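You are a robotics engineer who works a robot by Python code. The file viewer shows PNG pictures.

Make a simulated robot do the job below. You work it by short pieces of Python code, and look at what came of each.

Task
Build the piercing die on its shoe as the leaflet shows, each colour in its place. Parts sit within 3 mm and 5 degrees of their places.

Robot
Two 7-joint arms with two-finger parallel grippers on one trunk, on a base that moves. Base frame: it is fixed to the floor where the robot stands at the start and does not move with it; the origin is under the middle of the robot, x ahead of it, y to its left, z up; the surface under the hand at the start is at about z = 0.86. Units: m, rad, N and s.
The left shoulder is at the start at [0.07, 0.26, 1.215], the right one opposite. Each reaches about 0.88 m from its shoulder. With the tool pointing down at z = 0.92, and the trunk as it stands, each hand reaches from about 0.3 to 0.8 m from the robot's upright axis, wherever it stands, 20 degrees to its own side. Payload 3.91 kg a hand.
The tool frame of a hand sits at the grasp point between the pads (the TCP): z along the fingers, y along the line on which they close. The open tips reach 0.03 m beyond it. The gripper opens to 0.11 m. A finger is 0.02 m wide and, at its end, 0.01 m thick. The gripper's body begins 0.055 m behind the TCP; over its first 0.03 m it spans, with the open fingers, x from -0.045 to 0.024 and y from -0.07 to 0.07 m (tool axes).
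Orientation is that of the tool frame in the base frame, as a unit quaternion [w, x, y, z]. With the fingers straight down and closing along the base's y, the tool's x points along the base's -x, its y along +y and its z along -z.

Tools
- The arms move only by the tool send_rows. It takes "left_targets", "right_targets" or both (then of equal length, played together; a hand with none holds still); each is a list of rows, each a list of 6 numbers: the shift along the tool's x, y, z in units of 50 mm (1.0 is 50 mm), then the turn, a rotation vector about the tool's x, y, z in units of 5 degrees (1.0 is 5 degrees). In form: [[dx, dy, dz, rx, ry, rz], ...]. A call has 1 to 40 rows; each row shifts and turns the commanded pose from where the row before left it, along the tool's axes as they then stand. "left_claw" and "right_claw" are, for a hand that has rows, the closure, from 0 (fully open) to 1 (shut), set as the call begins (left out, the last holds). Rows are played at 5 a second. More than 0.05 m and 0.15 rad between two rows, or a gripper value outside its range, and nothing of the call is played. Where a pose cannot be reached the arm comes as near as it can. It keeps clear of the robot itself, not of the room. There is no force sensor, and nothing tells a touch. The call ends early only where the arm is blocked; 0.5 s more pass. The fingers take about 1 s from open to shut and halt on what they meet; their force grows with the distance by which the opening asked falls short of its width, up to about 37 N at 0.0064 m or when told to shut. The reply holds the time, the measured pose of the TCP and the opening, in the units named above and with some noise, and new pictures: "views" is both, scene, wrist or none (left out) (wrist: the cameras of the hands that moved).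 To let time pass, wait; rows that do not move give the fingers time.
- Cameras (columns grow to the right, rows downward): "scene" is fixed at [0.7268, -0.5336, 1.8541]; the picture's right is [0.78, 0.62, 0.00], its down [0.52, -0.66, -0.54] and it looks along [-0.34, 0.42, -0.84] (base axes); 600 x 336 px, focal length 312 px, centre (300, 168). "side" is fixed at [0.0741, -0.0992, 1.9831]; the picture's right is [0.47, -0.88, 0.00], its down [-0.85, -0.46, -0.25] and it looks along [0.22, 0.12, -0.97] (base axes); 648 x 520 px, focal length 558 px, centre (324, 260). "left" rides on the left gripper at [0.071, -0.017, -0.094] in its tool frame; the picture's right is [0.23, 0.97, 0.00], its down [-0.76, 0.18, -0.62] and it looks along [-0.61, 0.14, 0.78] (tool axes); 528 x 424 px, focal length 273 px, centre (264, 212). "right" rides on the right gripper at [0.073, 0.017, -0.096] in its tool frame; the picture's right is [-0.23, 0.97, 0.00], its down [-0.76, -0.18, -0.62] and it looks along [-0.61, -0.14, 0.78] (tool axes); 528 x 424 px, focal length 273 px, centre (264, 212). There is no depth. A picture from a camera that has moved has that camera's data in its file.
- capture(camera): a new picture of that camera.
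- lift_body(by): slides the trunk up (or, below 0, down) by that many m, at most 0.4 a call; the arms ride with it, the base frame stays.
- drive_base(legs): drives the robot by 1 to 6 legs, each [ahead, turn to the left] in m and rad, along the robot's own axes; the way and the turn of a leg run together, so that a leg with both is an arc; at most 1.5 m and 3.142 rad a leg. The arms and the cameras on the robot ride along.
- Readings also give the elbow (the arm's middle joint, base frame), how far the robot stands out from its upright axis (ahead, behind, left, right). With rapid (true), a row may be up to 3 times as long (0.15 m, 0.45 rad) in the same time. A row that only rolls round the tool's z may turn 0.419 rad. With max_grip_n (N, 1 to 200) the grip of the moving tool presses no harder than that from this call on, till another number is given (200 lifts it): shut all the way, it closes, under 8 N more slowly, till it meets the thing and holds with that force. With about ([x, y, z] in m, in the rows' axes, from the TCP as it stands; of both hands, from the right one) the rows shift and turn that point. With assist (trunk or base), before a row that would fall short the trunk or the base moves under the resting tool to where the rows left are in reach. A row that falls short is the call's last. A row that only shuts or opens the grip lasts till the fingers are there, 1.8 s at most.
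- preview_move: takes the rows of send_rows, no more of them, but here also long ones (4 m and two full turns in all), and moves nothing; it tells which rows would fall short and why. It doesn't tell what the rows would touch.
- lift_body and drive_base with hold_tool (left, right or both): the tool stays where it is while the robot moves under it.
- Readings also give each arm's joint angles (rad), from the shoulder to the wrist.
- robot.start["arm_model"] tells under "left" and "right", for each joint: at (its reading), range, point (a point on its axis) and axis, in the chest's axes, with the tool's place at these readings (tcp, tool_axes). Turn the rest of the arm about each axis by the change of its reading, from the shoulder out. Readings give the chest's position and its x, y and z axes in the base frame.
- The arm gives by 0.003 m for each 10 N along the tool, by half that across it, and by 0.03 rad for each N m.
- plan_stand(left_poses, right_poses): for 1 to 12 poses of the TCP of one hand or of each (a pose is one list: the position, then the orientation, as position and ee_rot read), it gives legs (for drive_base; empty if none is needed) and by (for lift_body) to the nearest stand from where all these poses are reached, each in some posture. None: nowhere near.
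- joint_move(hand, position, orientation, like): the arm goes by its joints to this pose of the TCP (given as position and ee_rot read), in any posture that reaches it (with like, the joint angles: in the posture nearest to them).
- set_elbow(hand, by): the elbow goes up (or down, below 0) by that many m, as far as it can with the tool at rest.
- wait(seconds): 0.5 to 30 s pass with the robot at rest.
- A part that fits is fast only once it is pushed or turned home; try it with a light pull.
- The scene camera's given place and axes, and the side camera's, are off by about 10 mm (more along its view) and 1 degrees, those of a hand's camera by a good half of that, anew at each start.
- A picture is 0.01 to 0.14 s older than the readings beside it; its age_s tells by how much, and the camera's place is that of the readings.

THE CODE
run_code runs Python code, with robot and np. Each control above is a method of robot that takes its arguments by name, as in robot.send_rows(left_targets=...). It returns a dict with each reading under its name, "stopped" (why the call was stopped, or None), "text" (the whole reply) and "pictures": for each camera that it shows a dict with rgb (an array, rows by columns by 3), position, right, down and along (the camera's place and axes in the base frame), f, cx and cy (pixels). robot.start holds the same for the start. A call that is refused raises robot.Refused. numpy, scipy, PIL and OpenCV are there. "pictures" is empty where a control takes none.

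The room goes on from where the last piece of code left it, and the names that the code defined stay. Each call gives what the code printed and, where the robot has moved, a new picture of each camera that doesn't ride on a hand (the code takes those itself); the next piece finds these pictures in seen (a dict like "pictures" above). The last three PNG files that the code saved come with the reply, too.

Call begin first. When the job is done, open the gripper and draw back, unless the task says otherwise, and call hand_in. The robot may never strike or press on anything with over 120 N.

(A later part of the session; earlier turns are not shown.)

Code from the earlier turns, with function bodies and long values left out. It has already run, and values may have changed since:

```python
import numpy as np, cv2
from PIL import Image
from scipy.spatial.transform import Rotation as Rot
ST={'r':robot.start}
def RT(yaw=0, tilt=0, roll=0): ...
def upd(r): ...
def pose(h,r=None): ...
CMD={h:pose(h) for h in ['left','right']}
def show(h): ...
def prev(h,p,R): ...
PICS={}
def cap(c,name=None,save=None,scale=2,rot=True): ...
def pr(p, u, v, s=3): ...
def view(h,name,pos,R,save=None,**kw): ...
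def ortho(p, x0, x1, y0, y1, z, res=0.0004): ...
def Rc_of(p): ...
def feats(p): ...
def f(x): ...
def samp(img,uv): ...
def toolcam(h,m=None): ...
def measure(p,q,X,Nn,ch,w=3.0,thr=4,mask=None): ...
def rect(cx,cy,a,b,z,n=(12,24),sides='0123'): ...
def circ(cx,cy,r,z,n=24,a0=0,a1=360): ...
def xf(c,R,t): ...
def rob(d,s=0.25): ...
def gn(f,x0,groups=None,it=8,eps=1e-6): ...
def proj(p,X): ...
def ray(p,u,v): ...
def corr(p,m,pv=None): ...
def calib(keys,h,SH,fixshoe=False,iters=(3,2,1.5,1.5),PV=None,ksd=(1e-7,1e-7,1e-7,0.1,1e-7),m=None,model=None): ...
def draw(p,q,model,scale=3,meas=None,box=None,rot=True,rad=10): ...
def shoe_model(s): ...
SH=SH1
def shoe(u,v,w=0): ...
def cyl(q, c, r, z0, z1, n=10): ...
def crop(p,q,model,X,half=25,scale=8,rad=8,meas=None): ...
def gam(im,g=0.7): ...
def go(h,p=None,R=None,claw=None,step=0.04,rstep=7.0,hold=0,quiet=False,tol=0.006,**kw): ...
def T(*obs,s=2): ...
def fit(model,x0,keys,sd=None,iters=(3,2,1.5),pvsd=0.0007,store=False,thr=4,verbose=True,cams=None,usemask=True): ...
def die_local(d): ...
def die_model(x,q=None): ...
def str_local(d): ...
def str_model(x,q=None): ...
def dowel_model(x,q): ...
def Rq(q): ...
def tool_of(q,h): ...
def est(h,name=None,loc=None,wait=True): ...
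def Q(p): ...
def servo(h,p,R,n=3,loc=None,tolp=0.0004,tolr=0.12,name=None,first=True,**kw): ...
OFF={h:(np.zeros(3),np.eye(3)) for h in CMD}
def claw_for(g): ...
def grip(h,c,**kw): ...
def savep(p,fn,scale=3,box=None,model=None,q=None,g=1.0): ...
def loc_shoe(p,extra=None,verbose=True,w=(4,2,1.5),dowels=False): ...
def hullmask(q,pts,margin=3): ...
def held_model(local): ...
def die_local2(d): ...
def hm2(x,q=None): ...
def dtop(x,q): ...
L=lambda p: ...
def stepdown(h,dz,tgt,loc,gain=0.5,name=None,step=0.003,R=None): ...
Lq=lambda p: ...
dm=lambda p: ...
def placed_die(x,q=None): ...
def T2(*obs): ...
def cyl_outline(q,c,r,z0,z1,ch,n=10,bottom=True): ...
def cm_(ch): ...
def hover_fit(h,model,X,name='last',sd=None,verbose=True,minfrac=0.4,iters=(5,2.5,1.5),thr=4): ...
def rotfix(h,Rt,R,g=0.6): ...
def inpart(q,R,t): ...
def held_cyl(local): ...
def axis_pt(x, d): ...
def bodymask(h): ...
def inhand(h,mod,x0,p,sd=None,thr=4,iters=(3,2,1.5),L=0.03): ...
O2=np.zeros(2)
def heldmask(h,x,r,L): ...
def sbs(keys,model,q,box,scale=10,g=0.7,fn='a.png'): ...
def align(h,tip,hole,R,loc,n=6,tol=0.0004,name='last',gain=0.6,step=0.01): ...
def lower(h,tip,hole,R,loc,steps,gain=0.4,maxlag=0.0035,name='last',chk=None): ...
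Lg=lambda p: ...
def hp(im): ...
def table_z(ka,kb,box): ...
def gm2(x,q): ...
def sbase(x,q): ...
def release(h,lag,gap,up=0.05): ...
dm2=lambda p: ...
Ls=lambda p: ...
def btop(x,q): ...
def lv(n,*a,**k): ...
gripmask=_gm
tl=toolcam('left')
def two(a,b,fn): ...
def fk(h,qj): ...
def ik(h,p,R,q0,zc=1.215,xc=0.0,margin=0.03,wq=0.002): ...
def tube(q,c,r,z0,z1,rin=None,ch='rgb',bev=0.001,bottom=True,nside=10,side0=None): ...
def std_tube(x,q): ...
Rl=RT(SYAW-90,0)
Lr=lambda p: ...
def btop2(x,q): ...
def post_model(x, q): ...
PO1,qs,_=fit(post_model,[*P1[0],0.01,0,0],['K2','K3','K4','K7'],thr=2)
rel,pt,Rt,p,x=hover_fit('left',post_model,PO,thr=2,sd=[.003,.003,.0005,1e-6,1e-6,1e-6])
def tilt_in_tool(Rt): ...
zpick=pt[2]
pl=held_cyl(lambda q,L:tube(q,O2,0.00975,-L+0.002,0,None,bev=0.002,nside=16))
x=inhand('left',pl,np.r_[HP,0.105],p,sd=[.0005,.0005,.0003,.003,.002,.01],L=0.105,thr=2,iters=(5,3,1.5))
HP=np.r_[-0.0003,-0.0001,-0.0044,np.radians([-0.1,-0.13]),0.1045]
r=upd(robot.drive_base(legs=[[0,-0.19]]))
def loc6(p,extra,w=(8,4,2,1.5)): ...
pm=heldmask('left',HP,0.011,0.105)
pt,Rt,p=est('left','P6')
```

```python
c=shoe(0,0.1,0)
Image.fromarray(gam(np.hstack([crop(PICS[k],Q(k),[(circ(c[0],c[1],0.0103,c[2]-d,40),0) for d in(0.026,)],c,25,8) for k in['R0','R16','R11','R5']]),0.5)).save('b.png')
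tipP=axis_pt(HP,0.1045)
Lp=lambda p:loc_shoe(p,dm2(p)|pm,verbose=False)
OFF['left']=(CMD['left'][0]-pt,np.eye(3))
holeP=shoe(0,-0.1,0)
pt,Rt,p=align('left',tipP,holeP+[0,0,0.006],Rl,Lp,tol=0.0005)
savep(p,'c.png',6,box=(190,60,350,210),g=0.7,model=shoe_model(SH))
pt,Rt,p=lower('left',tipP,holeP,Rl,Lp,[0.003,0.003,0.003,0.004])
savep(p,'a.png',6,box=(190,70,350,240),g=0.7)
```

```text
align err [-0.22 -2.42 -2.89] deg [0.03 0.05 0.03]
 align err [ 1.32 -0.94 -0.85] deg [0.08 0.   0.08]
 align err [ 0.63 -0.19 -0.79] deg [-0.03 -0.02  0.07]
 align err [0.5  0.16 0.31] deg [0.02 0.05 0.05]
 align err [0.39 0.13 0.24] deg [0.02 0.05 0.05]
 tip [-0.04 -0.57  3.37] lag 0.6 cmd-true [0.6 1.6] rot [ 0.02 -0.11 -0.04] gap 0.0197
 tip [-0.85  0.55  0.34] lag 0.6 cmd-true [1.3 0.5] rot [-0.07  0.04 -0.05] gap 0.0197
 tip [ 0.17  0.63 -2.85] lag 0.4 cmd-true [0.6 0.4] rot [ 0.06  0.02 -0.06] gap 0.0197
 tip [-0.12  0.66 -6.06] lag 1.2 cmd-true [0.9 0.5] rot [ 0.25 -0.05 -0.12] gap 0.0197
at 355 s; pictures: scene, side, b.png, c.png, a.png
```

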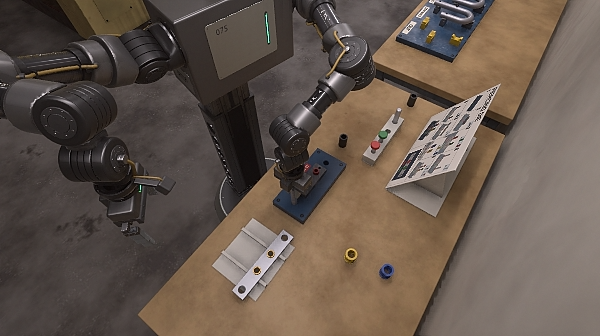

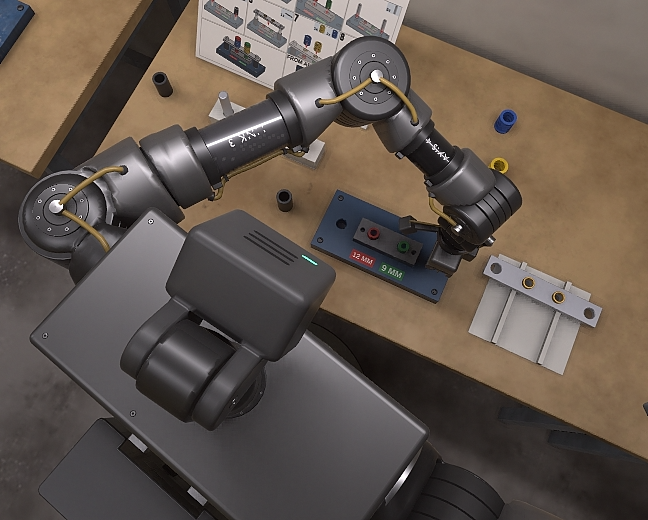

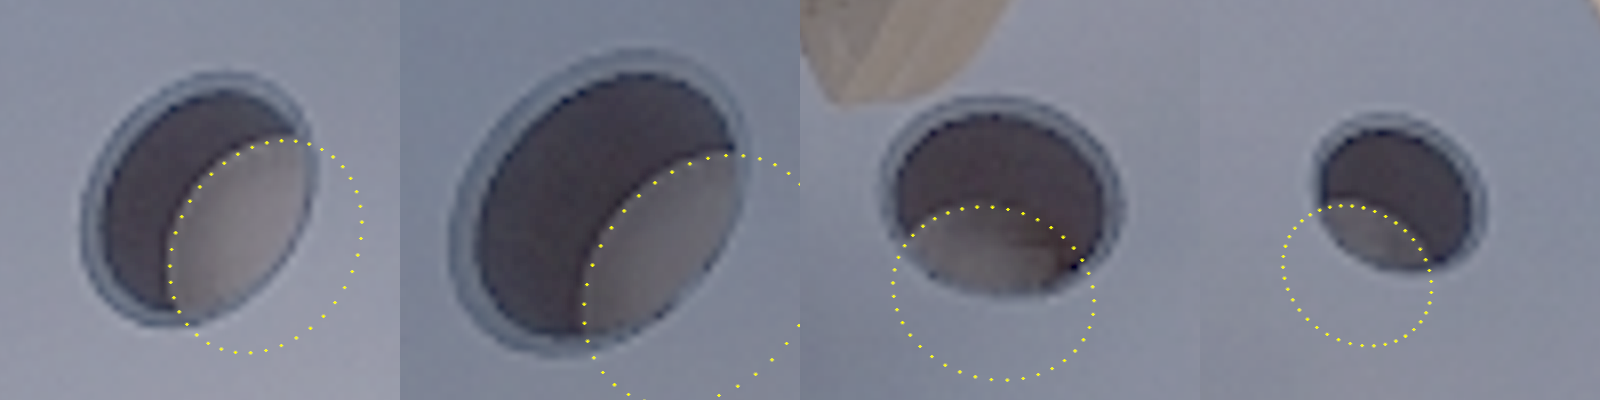

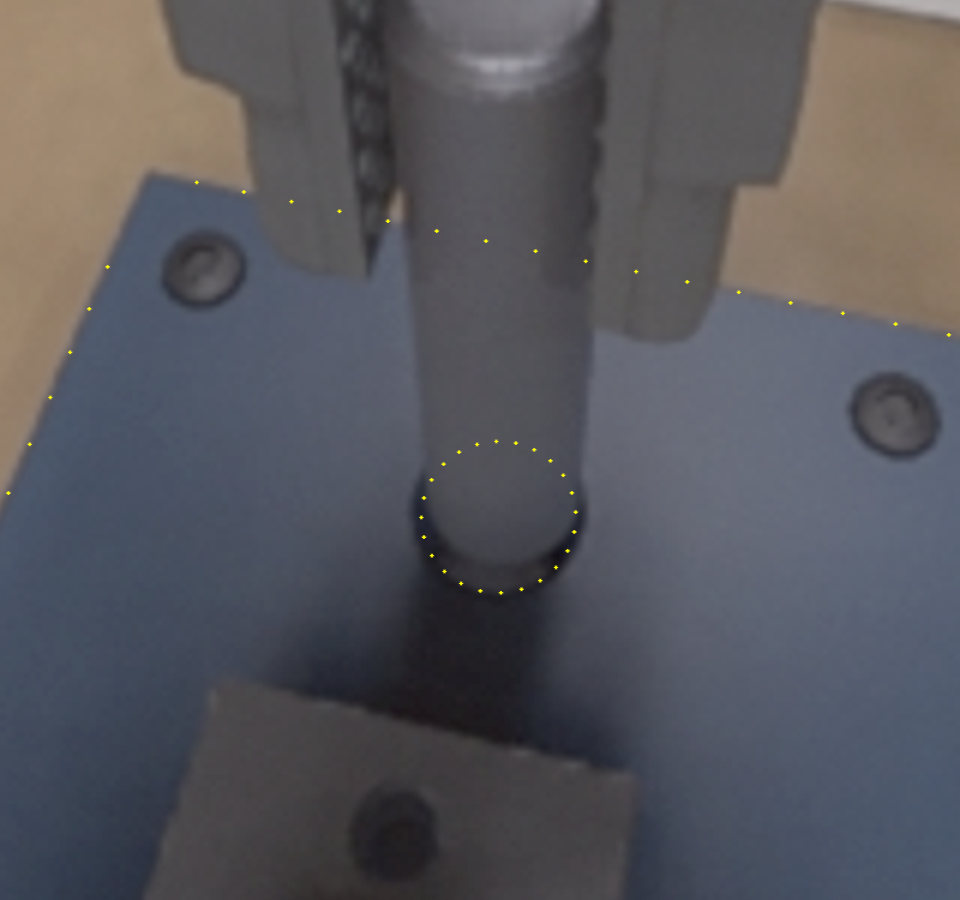

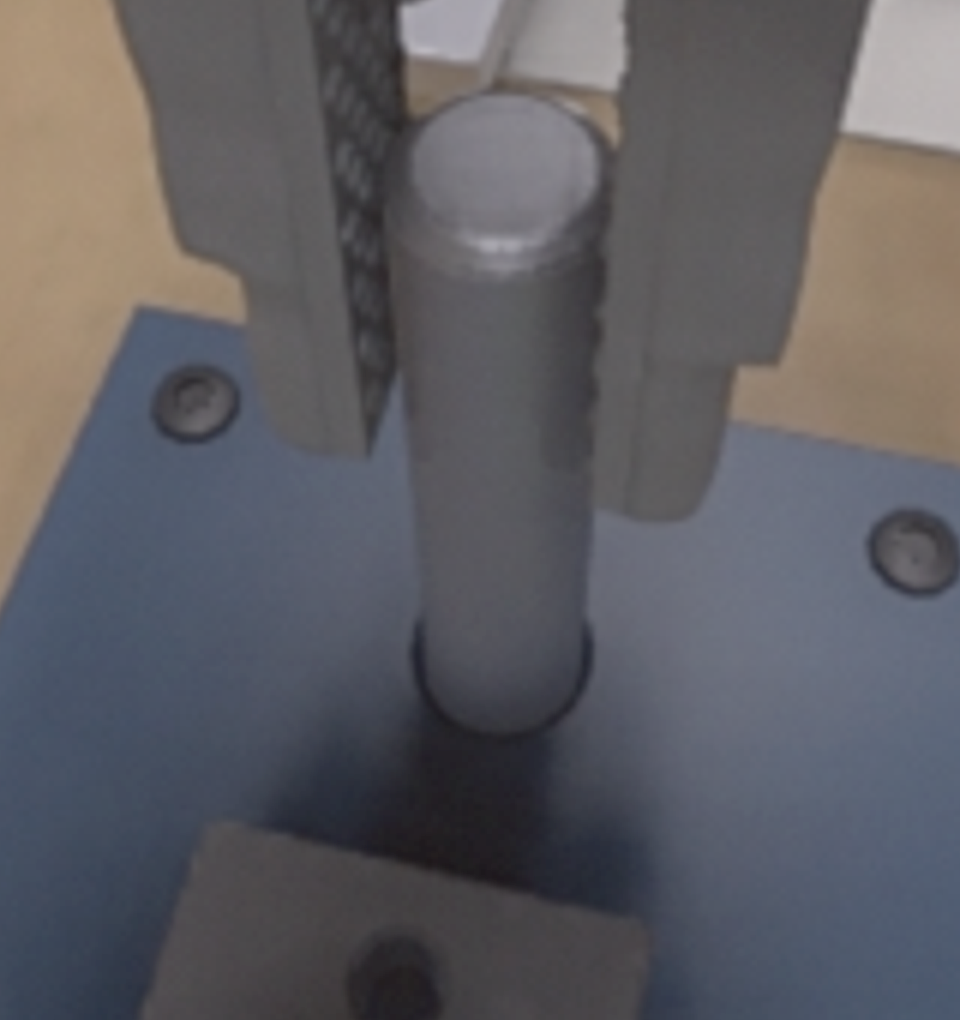

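```python
pt,Rt,p=lower('left',tipP,holeP,Rl,Lp,[0.004,0.005,0.005,0.004,0.002,0.002,0.002,0.002],gain=0.2,maxlag=0.004)
print(pt, 'pick',zpick)
savep(p,'a.png',6,box=(190,70,350,240),g=0.7,model=None)
```

```text
tip [  0.32   0.82 -11.32] lag -0.1 cmd-true [ 0.1 -0. ] rot [ 0.03  0.21 -0.1 ] gap 0.0197
 tip [  0.37   0.91 -15.58] lag 0.7 cmd-true [ 0.1 -0.2] rot [ 0.06  0.07 -0.02] gap 0.0197
 tip [  0.23   0.72 -21.29] lag -0.0 cmd-true [ 0.2 -0.2] rot [ 0.07  0.03 -0.11] gap 0.0197
 tip [  0.22   0.67 -23.49] lag 1.8 cmd-true [ 0.5 -0.3] rot [ 0.03 -0.15 -0.04] gap 0.0197
 tip [  0.21   0.67 -23.46] lag 3.8 cmd-true [ 0.6 -0.4] rot [ 0.03 -0.2  -0.04] gap 0.0197
 tip [  0.07   0.62 -23.51] lag 5.7 cmd-true [ 0.6 -0.5] rot [ 0.03 -0.06  0.42] gap 0.0197
 contact
[ 0.4128 -0.17    0.9656] pick 0.9644877980835538
at 362 s; pictures: scene, side, a.png
```

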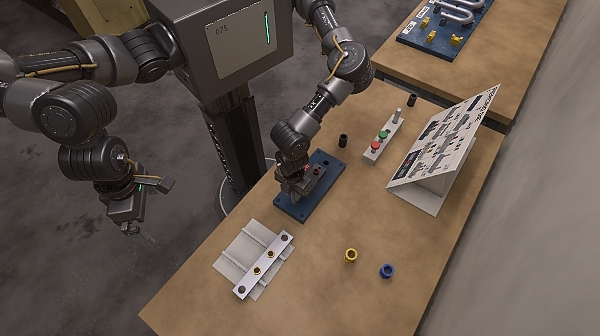

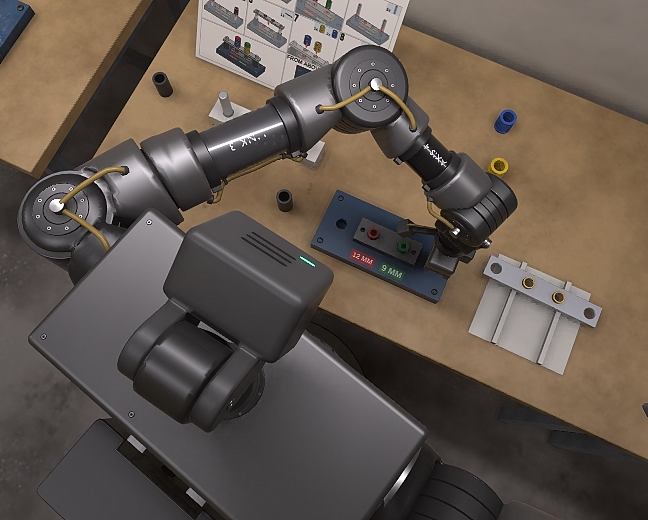

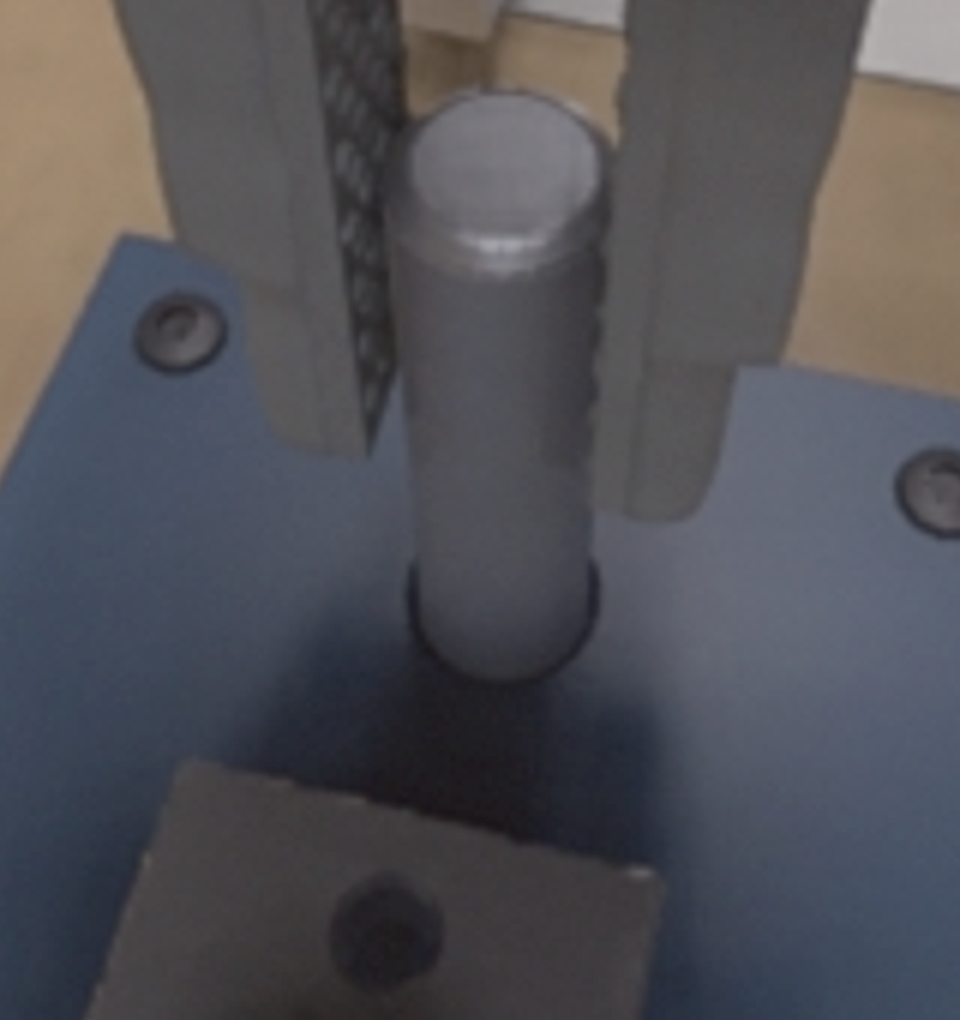

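```python
release('left',0.0055,0.05,up=0.075)
go('left',shoe(0,0.05,0.18),Rl,step=0.04,tol=0.008)
prev('left',[PO1[0],PO1[1],1.03],Rl)
go('left',[PO1[0],PO1[1]-0.05,1.06],Rl,step=0.04,tol=0.008)
go('left',[PO1[0],PO1[1],1.02],Rl,step=0.02,tol=0.008)
PO=np.r_[PO1[:2],0.9693,0.00975,0,0]; sdp=[.003,.003,.0005,1e-6,1e-6,1e-6]
rel,pt,Rt,p,x=hover_fit('left',post_model,PO,thr=2,sd=sdp)
savep(p,'b.png',5,box=(170,40,370,240),model=post_model(x,Q(p)),g=0.8)
go('left',CMD['left'][0]+[rel[0]*.8,rel[1]*.8,-0.028],rotfix('left',Rt,Rl),step=0.01,tol=0.008)
rel,pt,Rt,p,x=hover_fit('left',post_model,PO,thr=2,sd=sdp)
go('left',CMD['left'][0]+[rel[0]*.6,rel[1]*.6,rel[2]-0.003],rotfix('left',Rt,Rl),step=0.008,tol=0.008)
rel,pt,Rt,p,x=hover_fit('left',post_model,PO,thr=2,sd=sdp)
print(pt,np.degrees(Rot.from_matrix(Rt@Rl.T).as_rotvec()),ST['r']['left_joint angles'])
savep(p,'a.png',5,box=(170,80,370,280),model=post_model(x,Q(p)),g=0.8)
```

```text
gap 0.0504
left pos [ 0.414  -0.1694  1.0411] err mm [0.6 1.  0.8] rot err deg [0.16 0.14 0.14] gap 0.0504 t 366.1
left pos [ 0.4064 -0.0205  1.0669] err mm [ 1.6  0.8 -2.1] rot err deg [-0.08 -0.08  0.05] gap 0.0504 t 367.6
every row is in reach
left pos [0.5071 0.3036 1.0595] err mm [ 1.6 -1.7 -0.5] rot err deg [-0.08  0.08  0.05] gap 0.0504 t 370.0
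left pos [0.5061 0.355  1.0239] err mm [ 0.6 -0.3  3.9] rot err deg [-0.08  0.08  0.05] gap 0.0504 t 371.2
 part [0.5059 0.3556 0.9697] - tcp (base) [  0.65  -0.2  -51.61] in tool [-0.31  0.73 51.61] edges 38/44
left pos [0.5069 0.3537 0.9929] err mm [ 0.9 -1.5  0.9] rot err deg [ 0.13  0.15 -0.02] gap 0.0504 t 372.7
 part [0.5059 0.3545 0.9696] - tcp (base) [ -0.11   0.88 -23.1 ] in tool [ 0.89 -0.05 23.1 ] edges 40/44
left pos [0.5055 0.3566 0.9654] err mm [-0.4  0.9 -0.5] rot err deg [ 0.12  0.17 -0.01] gap 0.0504 t 374.5
 part [0.5059 0.356  0.9693] - tcp (base) [ 1.13 -0.69  4.41] in tool [-0.75  1.09 -4.41] edges 42/44
[0.5048 0.3567 0.9649] [ 0.0285  0.0202 -0.049 ] [1.623, 1.051, -2.168, 1.852, -1.031, -0.12, 1.002]
at 375 s; pictures: scene, side, b.png, a.png
```

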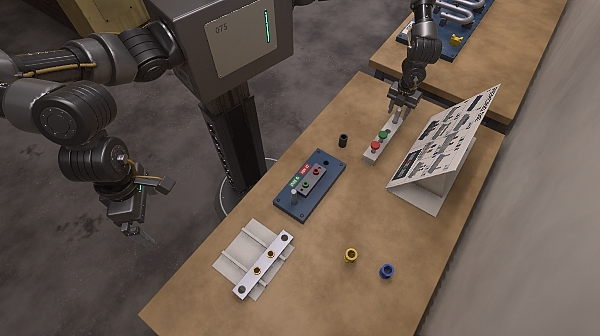

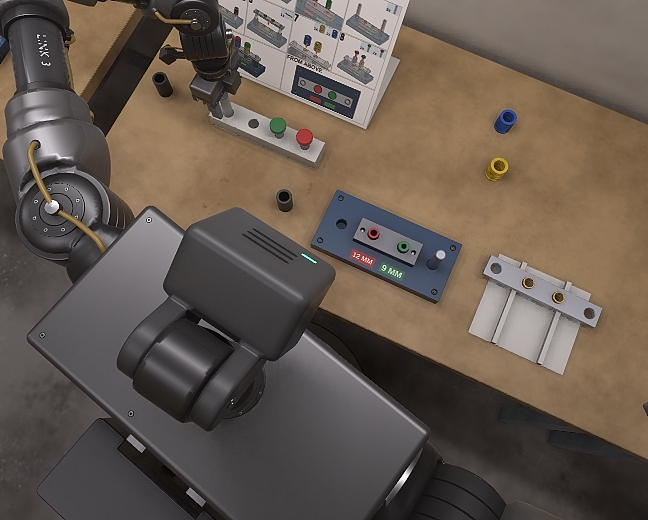

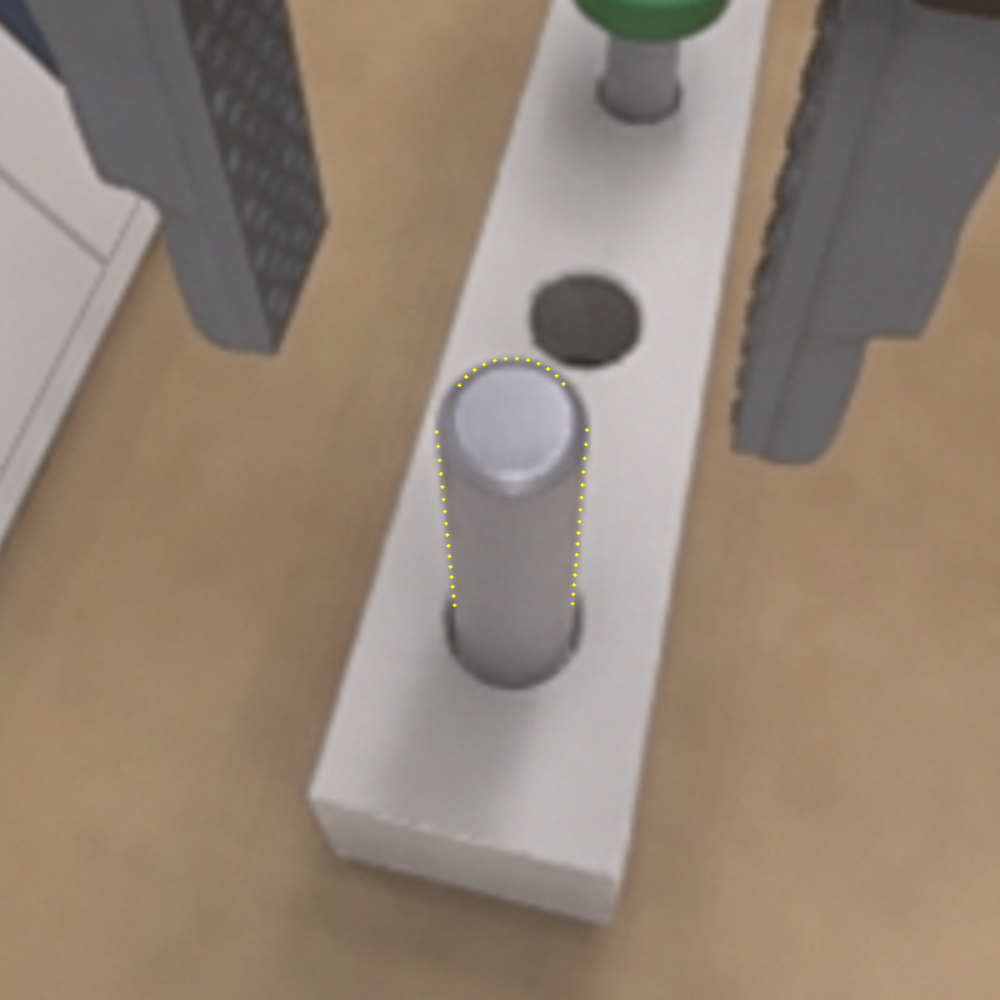

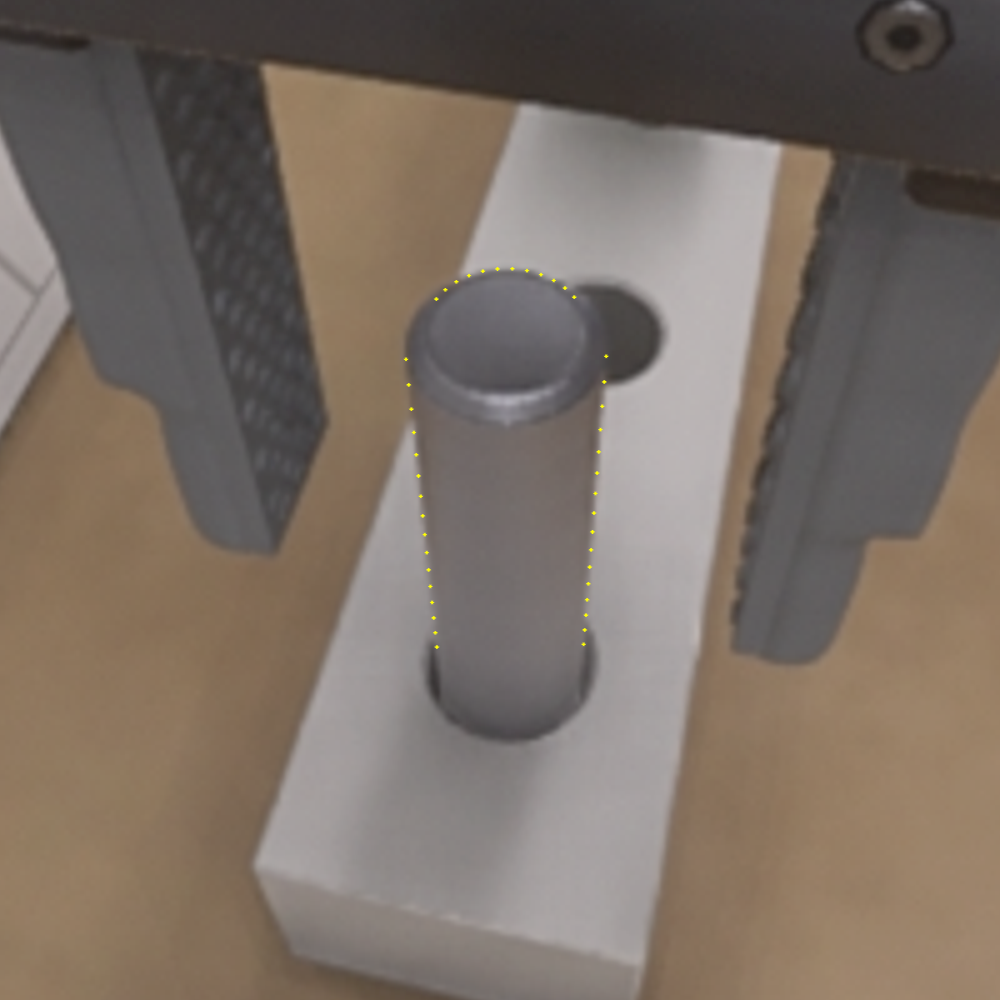

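```python
go('left',CMD['left'][0]+[rel[0]*.8,rel[1]*.8,0],tol=0.008)
rel,pt,Rt,p,x=hover_fit('left',post_model,PO,thr=2,sd=sdp)
grip('left',1.0)
pt,Rt,p=est('left','P7')
HP2=np.r_[Rt.T@rel*[1,0,1],tilt_in_tool(Rt),0.107]; zpick=pt[2]; print(HP2[:3]*1000,np.degrees(HP2[3:5]),zpick)
go('left',CMD['left'][0]+[0,0,0.045],step=0.006,tol=0.008)
go('left',CMD['left'][0]+[0,0,0.08],step=0.02,tol=0.008)
go('left',[0.42,0.28,1.09],Rl,step=0.03,tol=0.008)
pt,Rt,p=est('left','P8')
x=inhand('left',pl,HP2,p,sd=[.0005,.0005,.0003,.003,.002,.01],L=0.105,thr=2,iters=(5,3,1.5))
sbs(['P3','P7','P8'],pl(x,tl),tl,(232,95,300,235),7)
def postmask(p,vs=(-0.1,),r=0.012,hh=0.085):
    m=np.zeros((424,528),bool)
    for v in vs: m|=hullmask(Q(p),[shoe(r*np.cos(a),v+r*np.sin(a),w) for a in np.linspace(0,6.28,12) for w in(0,hh)])
    return m
Lp=lambda p:loc_shoe(p,dm2(p)|pm|postmask(p),verbose=False)
tipP=axis_pt(HP2,0.107)
go('left',shoe(0.04,0.09,0.19),Rl,step=0.03,tol=0.008)
go('left',shoe(0.04,0.09,0.125),Rl,step=0.02,tol=0.008)
OFF['left']=(np.zeros(3),np.eye(3))
spot=shoe(0.04,0.09,0)
pt,Rt,p=align('left',tipP,spot+[0,0,0.007],Rl,Lp,n=1,tol=0.002)
pt,Rt,p=lower('left',tipP,spot,Rl,Lp,[0.002]*7,gain=0,maxlag=0.002)
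print(pt)
```

```text
left pos [0.5062 0.3548 0.966 ] err mm [-0.7 -0.4  0.1] rot err deg [ 0.12  0.17 -0.01] gap 0.0504 t 375.7
 part [0.5058 0.3543 0.9698] - tcp (base) [ 0.1  -0.59  3.96] in tool [-0.59  0.07 -3.96] edges 41/44
gap 0.0196
[-0.5891  0.     -3.96  ] [ 0.042  -0.0922] 0.9657283954348097
left pos [0.5057 0.3553 1.012 ] err mm [-1.2  0.1  1.1] rot err deg [ 0.2   0.25 -0.1 ] gap 0.0196 t 380.8
left pos [0.5063 0.3552 1.0902] err mm [-0.6  0.  -0.7] rot err deg [ 0.2   0.25 -0.1 ] gap 0.0196 t 382.1
left pos [0.4217 0.2788 1.0918] err mm [ 1.7 -1.2  1.8] rot err deg [ 0.16  0.17 -0.04] gap 0.0196 t 383.4
   in hand top [-0.64  0.23 -3.82] tilt [ 0.18 -0.12] tip [ -0.86  -0.11 101.18] edges 56/56 [106.15]
left pos [0.4434 0.0201 1.0804] err mm [ 0.8 -0.7  1.4] rot err deg [-0.    0.16 -0.04] gap 0.0196 t 386.4
left pos [0.4418 0.0188 1.0169] err mm [-0.8 -2.   2.9] rot err deg [ 0.16  0.17 -0.04] gap 0.0196 t 387.7
 align err [ 0.87  2.35 -1.44] deg [-0.07 -0.11 -0.04]
 align err [-0.33  0.68 -0.52] deg [-0.19 -0.13  0.06]
 tip [-0.76 -0.52  5.4 ] lag -0.1 cmd-true [0.9 2. ] rot [-0.03  0.12 -0.06] gap 0.0196
 tip [-1.16  0.21  3.43] lag -0.1 cmd-true [1.4 1.6] rot [ 0.12  0.05 -0.05] gap 0.0196
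 tip [-0.7  -0.03  0.97] lag -0.6 cmd-true [1.3 1.1] rot [-0.29 -0.2  -0.05] gap 0.0196
 tip [-0.53 -0.07 -0.91] lag -0.4 cmd-true [1.3 0.9] rot [-0.34 -0.24 -0.  ] gap 0.0196
 tip [-0.77 -0.42 -1.11] lag 1.4 cmd-true [1.2 2.1] rot [0.23 0.05 0.07] gap 0.0196
 tip [-0.78 -0.43 -1.14] lag 3.3 cmd-true [1.2 2.2] rot [0.22 0.03 0.07] gap 0.0196
 contact
[0.4419 0.0208 0.9909]
at 396 s; pictures: scene, side, a.png
```

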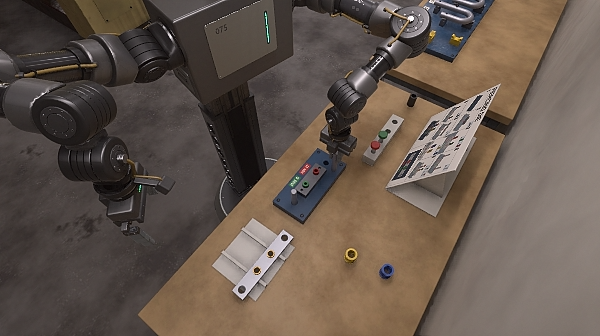

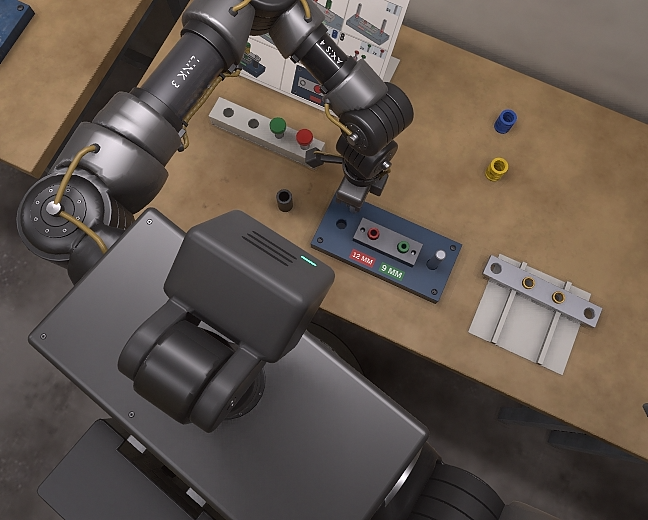

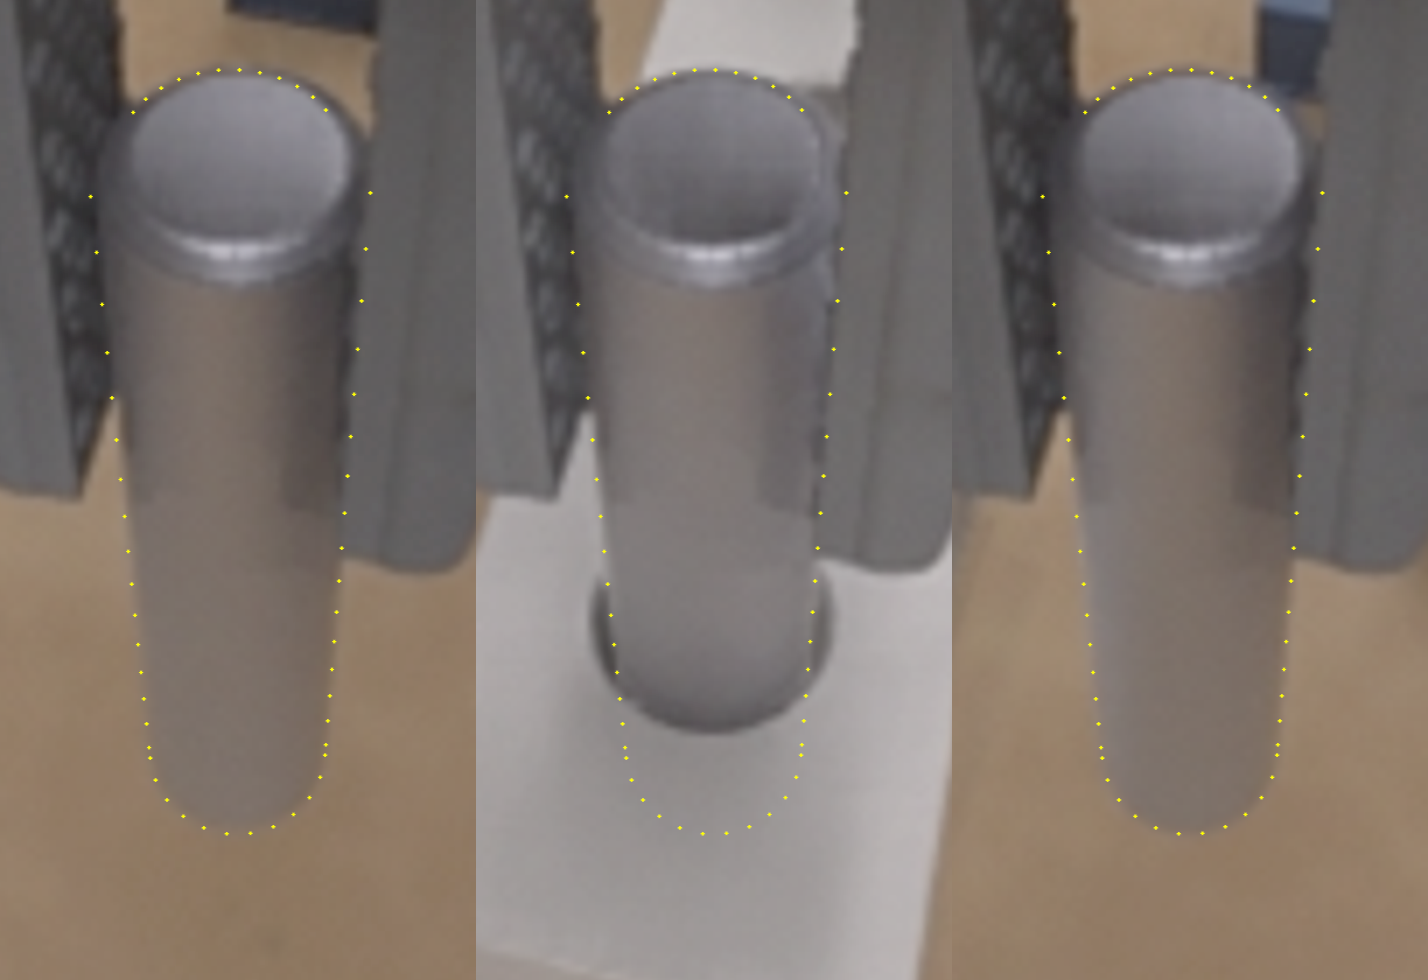

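```python
go('left',CMD['left'][0]+[0,0,0.02],step=0.01,tol=0.008)
HP2[:3]=[-0.00065,0.0001,-0.0039]; tipP=axis_pt(HP2,0.1058)
holeP=shoe(0,0.1,0)
go('left',holeP-Rl@tipP+[0,0,0.016]+OFF['left'][0],step=0.015,tol=0.008)
pt,Rt,p=align('left',tipP,holeP+[0,0,0.005],Rl,Lp,tol=0.0005)
pt,Rt,p=lower('left',tipP,holeP,Rl,Lp,[0.003,0.003,0.003,0.004],maxlag=0.003)
if (pt+Rt@tipP-holeP)[2]<-0.005:
    pt,Rt,p=lower('left',tipP,holeP,Rl,Lp,[0.004,0.005,0.005,0.003,0.002,0.002,0.002,0.002],gain=0.2,maxlag=0.004)
print(pt)
savep(p,'a.png',6,box=(190,70,350,240),g=0.7,model=None)
```

```text
left pos [0.4432 0.0218 1.0063] err mm [ 0.1 -1.2  0.1] rot err deg [0.07 0.27 0.02] gap 0.0196 t 397.2
left pos [0.4011 0.0315 1.0044] err mm [-0.8 -0.5 -1.1] rot err deg [0.07 0.27 0.02] gap 0.0196 t 398.4
 align err [ 0.6  -1.55  1.36] deg [ 0.37  0.2  -0.05]
 align err [-0.12  0.21  0.18] deg [0.25 0.07 0.07]
 tip [ 0.16 -0.46  1.75] lag -0.1 cmd-true [0.7 1.1] rot [-0.31 -0.25 -0.02] gap 0.0196
 tip [ 0.08 -0.01 -0.12] lag 1.1 cmd-true [-0.1  1.5] rot [ 0.16  0.26 -0.02] gap 0.0196
 tip [-0.26 -0.2  -3.36] lag 0.8 cmd-true [0.4 1.8] rot [ 0.2   0.1  -0.04] gap 0.0196
 tip [-0.07  0.2  -7.91] lag 0.3 cmd-true [0.3 1.3] rot [-0.01  0.07 -0.  ] gap 0.0196
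 tip [  0.01  -0.29 -12.26] lag -0.1 cmd-true [0.2 1.9] rot [ 0.08  0.04 -0.07] gap 0.0196
 tip [ -0.15  -0.02 -17.1 ] lag 0.1 cmd-true [0.9 1.7] rot [ 0.08 -0.25  0.01] gap 0.0196
 tip [ -0.16   0.06 -21.53] lag 0.7 cmd-true [1.1 2.2] rot [ 0.39 -0.3   0.07] gap 0.0196
 tip [ -0.21  -0.03 -24.07] lag 1.1 cmd-true [1.2 2.3] rot [ 0.29 -0.19  0.02] gap 0.0196
 tip [ -0.26  -0.07 -25.94] lag 1.2 cmd-true [1.1 2.2] rot [ 0.11 -0.03  0.05] gap 0.0196
 tip [ -0.19  -0.02 -26.03] lag 3.2 cmd-true [1.5 2.5] rot [ 0.28 -0.24 -0.02] gap 0.0196
 tip [ -0.2   -0.   -25.95] lag 5.2 cmd-true [1.5 2. ] rot [-0.08 -0.14 -0.13] gap 0.0196
 contact
[0.4016 0.0296 0.965 ]
at 414 s; pictures: scene, side, a.png
```

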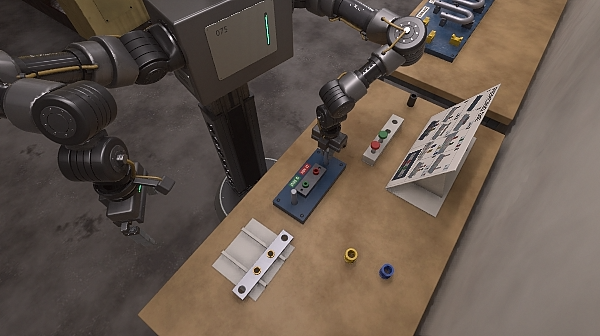

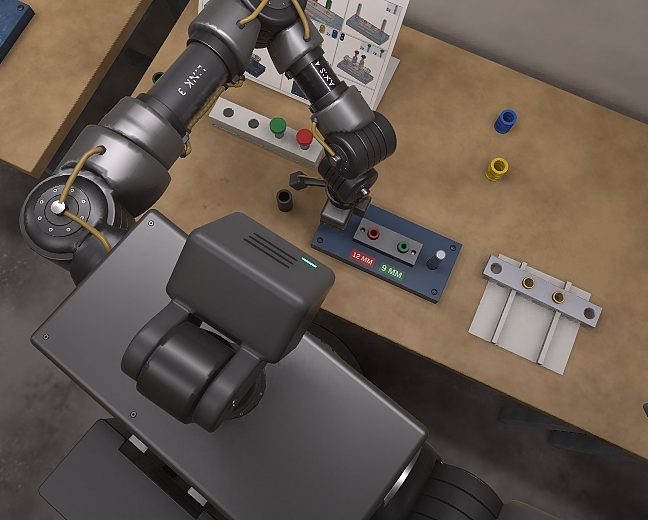

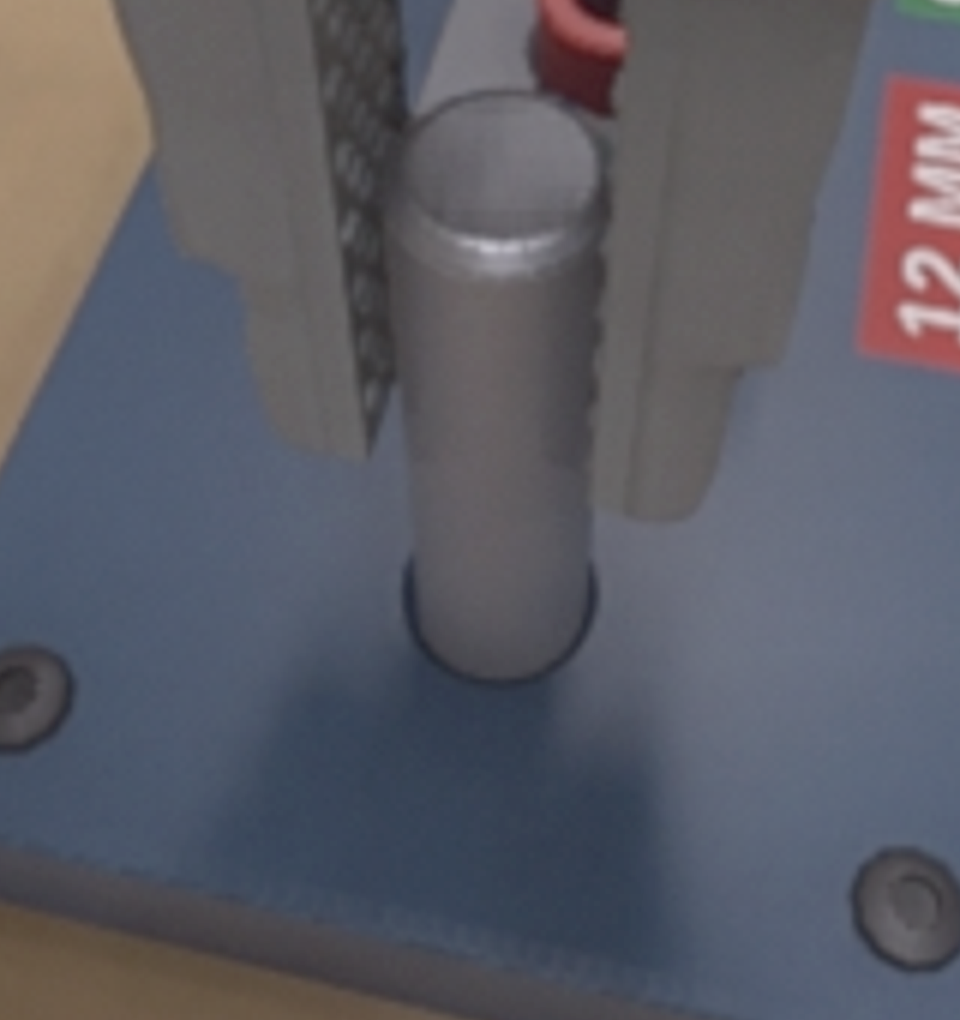

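```python
release('left',0.005,0.05,up=0.07)
go('left',claw=0,hold=3,quiet=True)
Ls2=lambda p:loc_shoe(p,dm2(p)|postmask(p,(-0.1,0.1)))
go('left',shoe(0,0.11,0.17),Rl,tol=0.008); est('left','Q1',loc=Ls2)
go('left',shoe(0,-0.04,0.17),Rl,tol=0.008); est('left','Q2',loc=Ls2)
go('left',shoe(0.01,0.0,0.19),RT(-177,0),tol=0.008); est('left','Q3',loc=Ls2)
go('left',shoe(0.0,0.03,0.19),RT(-267,0),tol=0.008); est('left','Q4',loc=Ls2)
go('left',shoe(0.0,0.16,0.17),RT(-267,0),tol=0.008); est('left','Q5')
go('left',shoe(-0.01,0.2,0.17),RT(-177,0),tol=0.008); est('left','Q6')
go('left',[0.3926,0.165,1.03],Rl,tol=0.008); est('left','Q7')
def spost(v0):
    def mod(x,q):
        top=shoe(x[0],v0+x[1],x[2]); bot=shoe(x[3],v0+x[4],0); ax=(top-bot); L=np.linalg.norm(ax); ax/=L
        R=Rot.from_rotvec(np.cross([0,0,1],ax)).as_matrix(); qq=inpart(q,R,top)
        return [(xf(c,R,top),ch) for c,ch in tube(qq,O2,0.00985,-L+0.002,0,None,bev=0.0018,bottom=False,nside=16)]
    return mod
PT={}
for v,ks in((0.1,['Q1','Q3','Q4','Q5','Q6']),(-0.1,['Q1','Q2','Q3'])):
    PT[v],qs,_=fit(spost(v),[0,0,0.08,0,0],ks,sd=[.002,.002,.003,.0003,.0003],thr=2)
SP1,qs,_=fit(std_tube,[0.3926,0.1571,0.911,0.015,0.052,0.0105],['K1','K2','Q5','Q6','Q7'],thr=3)
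Image.fromarray(gam(np.hstack([crop(PICS[k],q,std_tube(SP1,q),SP1[:3]-[0,0,0.02],40,5) for k,q in zip(['K1','Q5','Q6','Q7'],[qs[0]]+qs[2:])]),0.6)).save('b.png')
savep(PICS['Q3'],'a.png',4,box=(90,0,460,220),g=0.7,model=spost(0.1)(PT[0.1],Q('Q3'))+spost(-0.1)(PT[-0.1],Q('Q3')))
```

```text
gap 0.0505
left pos [0.4015 0.0315 1.0349] err mm [-1.6 -0.1  0.6] rot err deg [-0.15  0.14 -0.08] gap 0.0505 t 418.1
left pos [0.4015 0.0387 1.0617] err mm [-0.1  0.1  2.7] rot err deg [-0.16 -0.   -0.04] gap 0.1098 t 420.6
  loc d [-0.39 -0.97  0.36] sd [0.06 0.12 0.24] n [84, 30, 30, 0, 0] mad 0.15
left pos [ 0.4113 -0.1084  1.0584] err mm [ 1.6  2.7 -0.6] rot err deg [-0.16 -0.   -0.04] gap 0.1098 t 423.1
  loc d [-0.1  -0.93  0.51] sd [0.06 0.13 0.23] n [57, 12, 30, 0, 0] mad 0.12
left pos [ 0.4163 -0.0724  1.0796] err mm [-1.2 -1.7  0.6] rot err deg [ 0.    0.   -0.02] gap 0.1098 t 426.6
  loc d [-0.27 -0.21 -0.65] sd [0.08 0.1  0.2 ] n [79, 19, 18, 0, 0] mad 0.22
left pos [ 0.4064 -0.0419  1.0785] err mm [ 0.5 -0.7 -0.5] rot err deg [-0.17  0.16 -0.08] gap 0.1098 t 430.1
  loc d [ 0.06 -0.83 -0.29] sd [0.07 0.11 0.24] n [61, 30, 29, 0, 0] mad 0.15
left pos [0.3977 0.0888 1.0594] err mm [-1.1  0.2  0.4] rot err deg [-0.17  0.32  0.08] gap 0.1098 t 432.0
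left pos [0.3858 0.1271 1.0582] err mm [-0.9 -0.9 -0.8] rot err deg [-0.34 -0.12 -0.14] gap 0.1098 t 435.6
left pos [0.3932 0.1644 1.0305] err mm [ 0.6 -0.6  0.5] rot err deg [-0.08  0.08  0.29] gap 0.1098 t 439.1
fit [-0.13 -0.14 78.76 -0.2  -0.24] sd [0.14 0.15 0.27 0.15 0.19] mad 0.31 n 214
fit [-0.11  0.47 79.51  0.08  0.06] sd [0.21 0.45 0.61 0.19 0.26] mad 0.21 n 87
fit [392.39 155.71 911.87  15.83  53.25  10.29] sd [0.33 0.37 0.74 0.07 0.51 0.13] mad 0.22 n 263
at 440 s; pictures: scene, side, b.png, a.png
```

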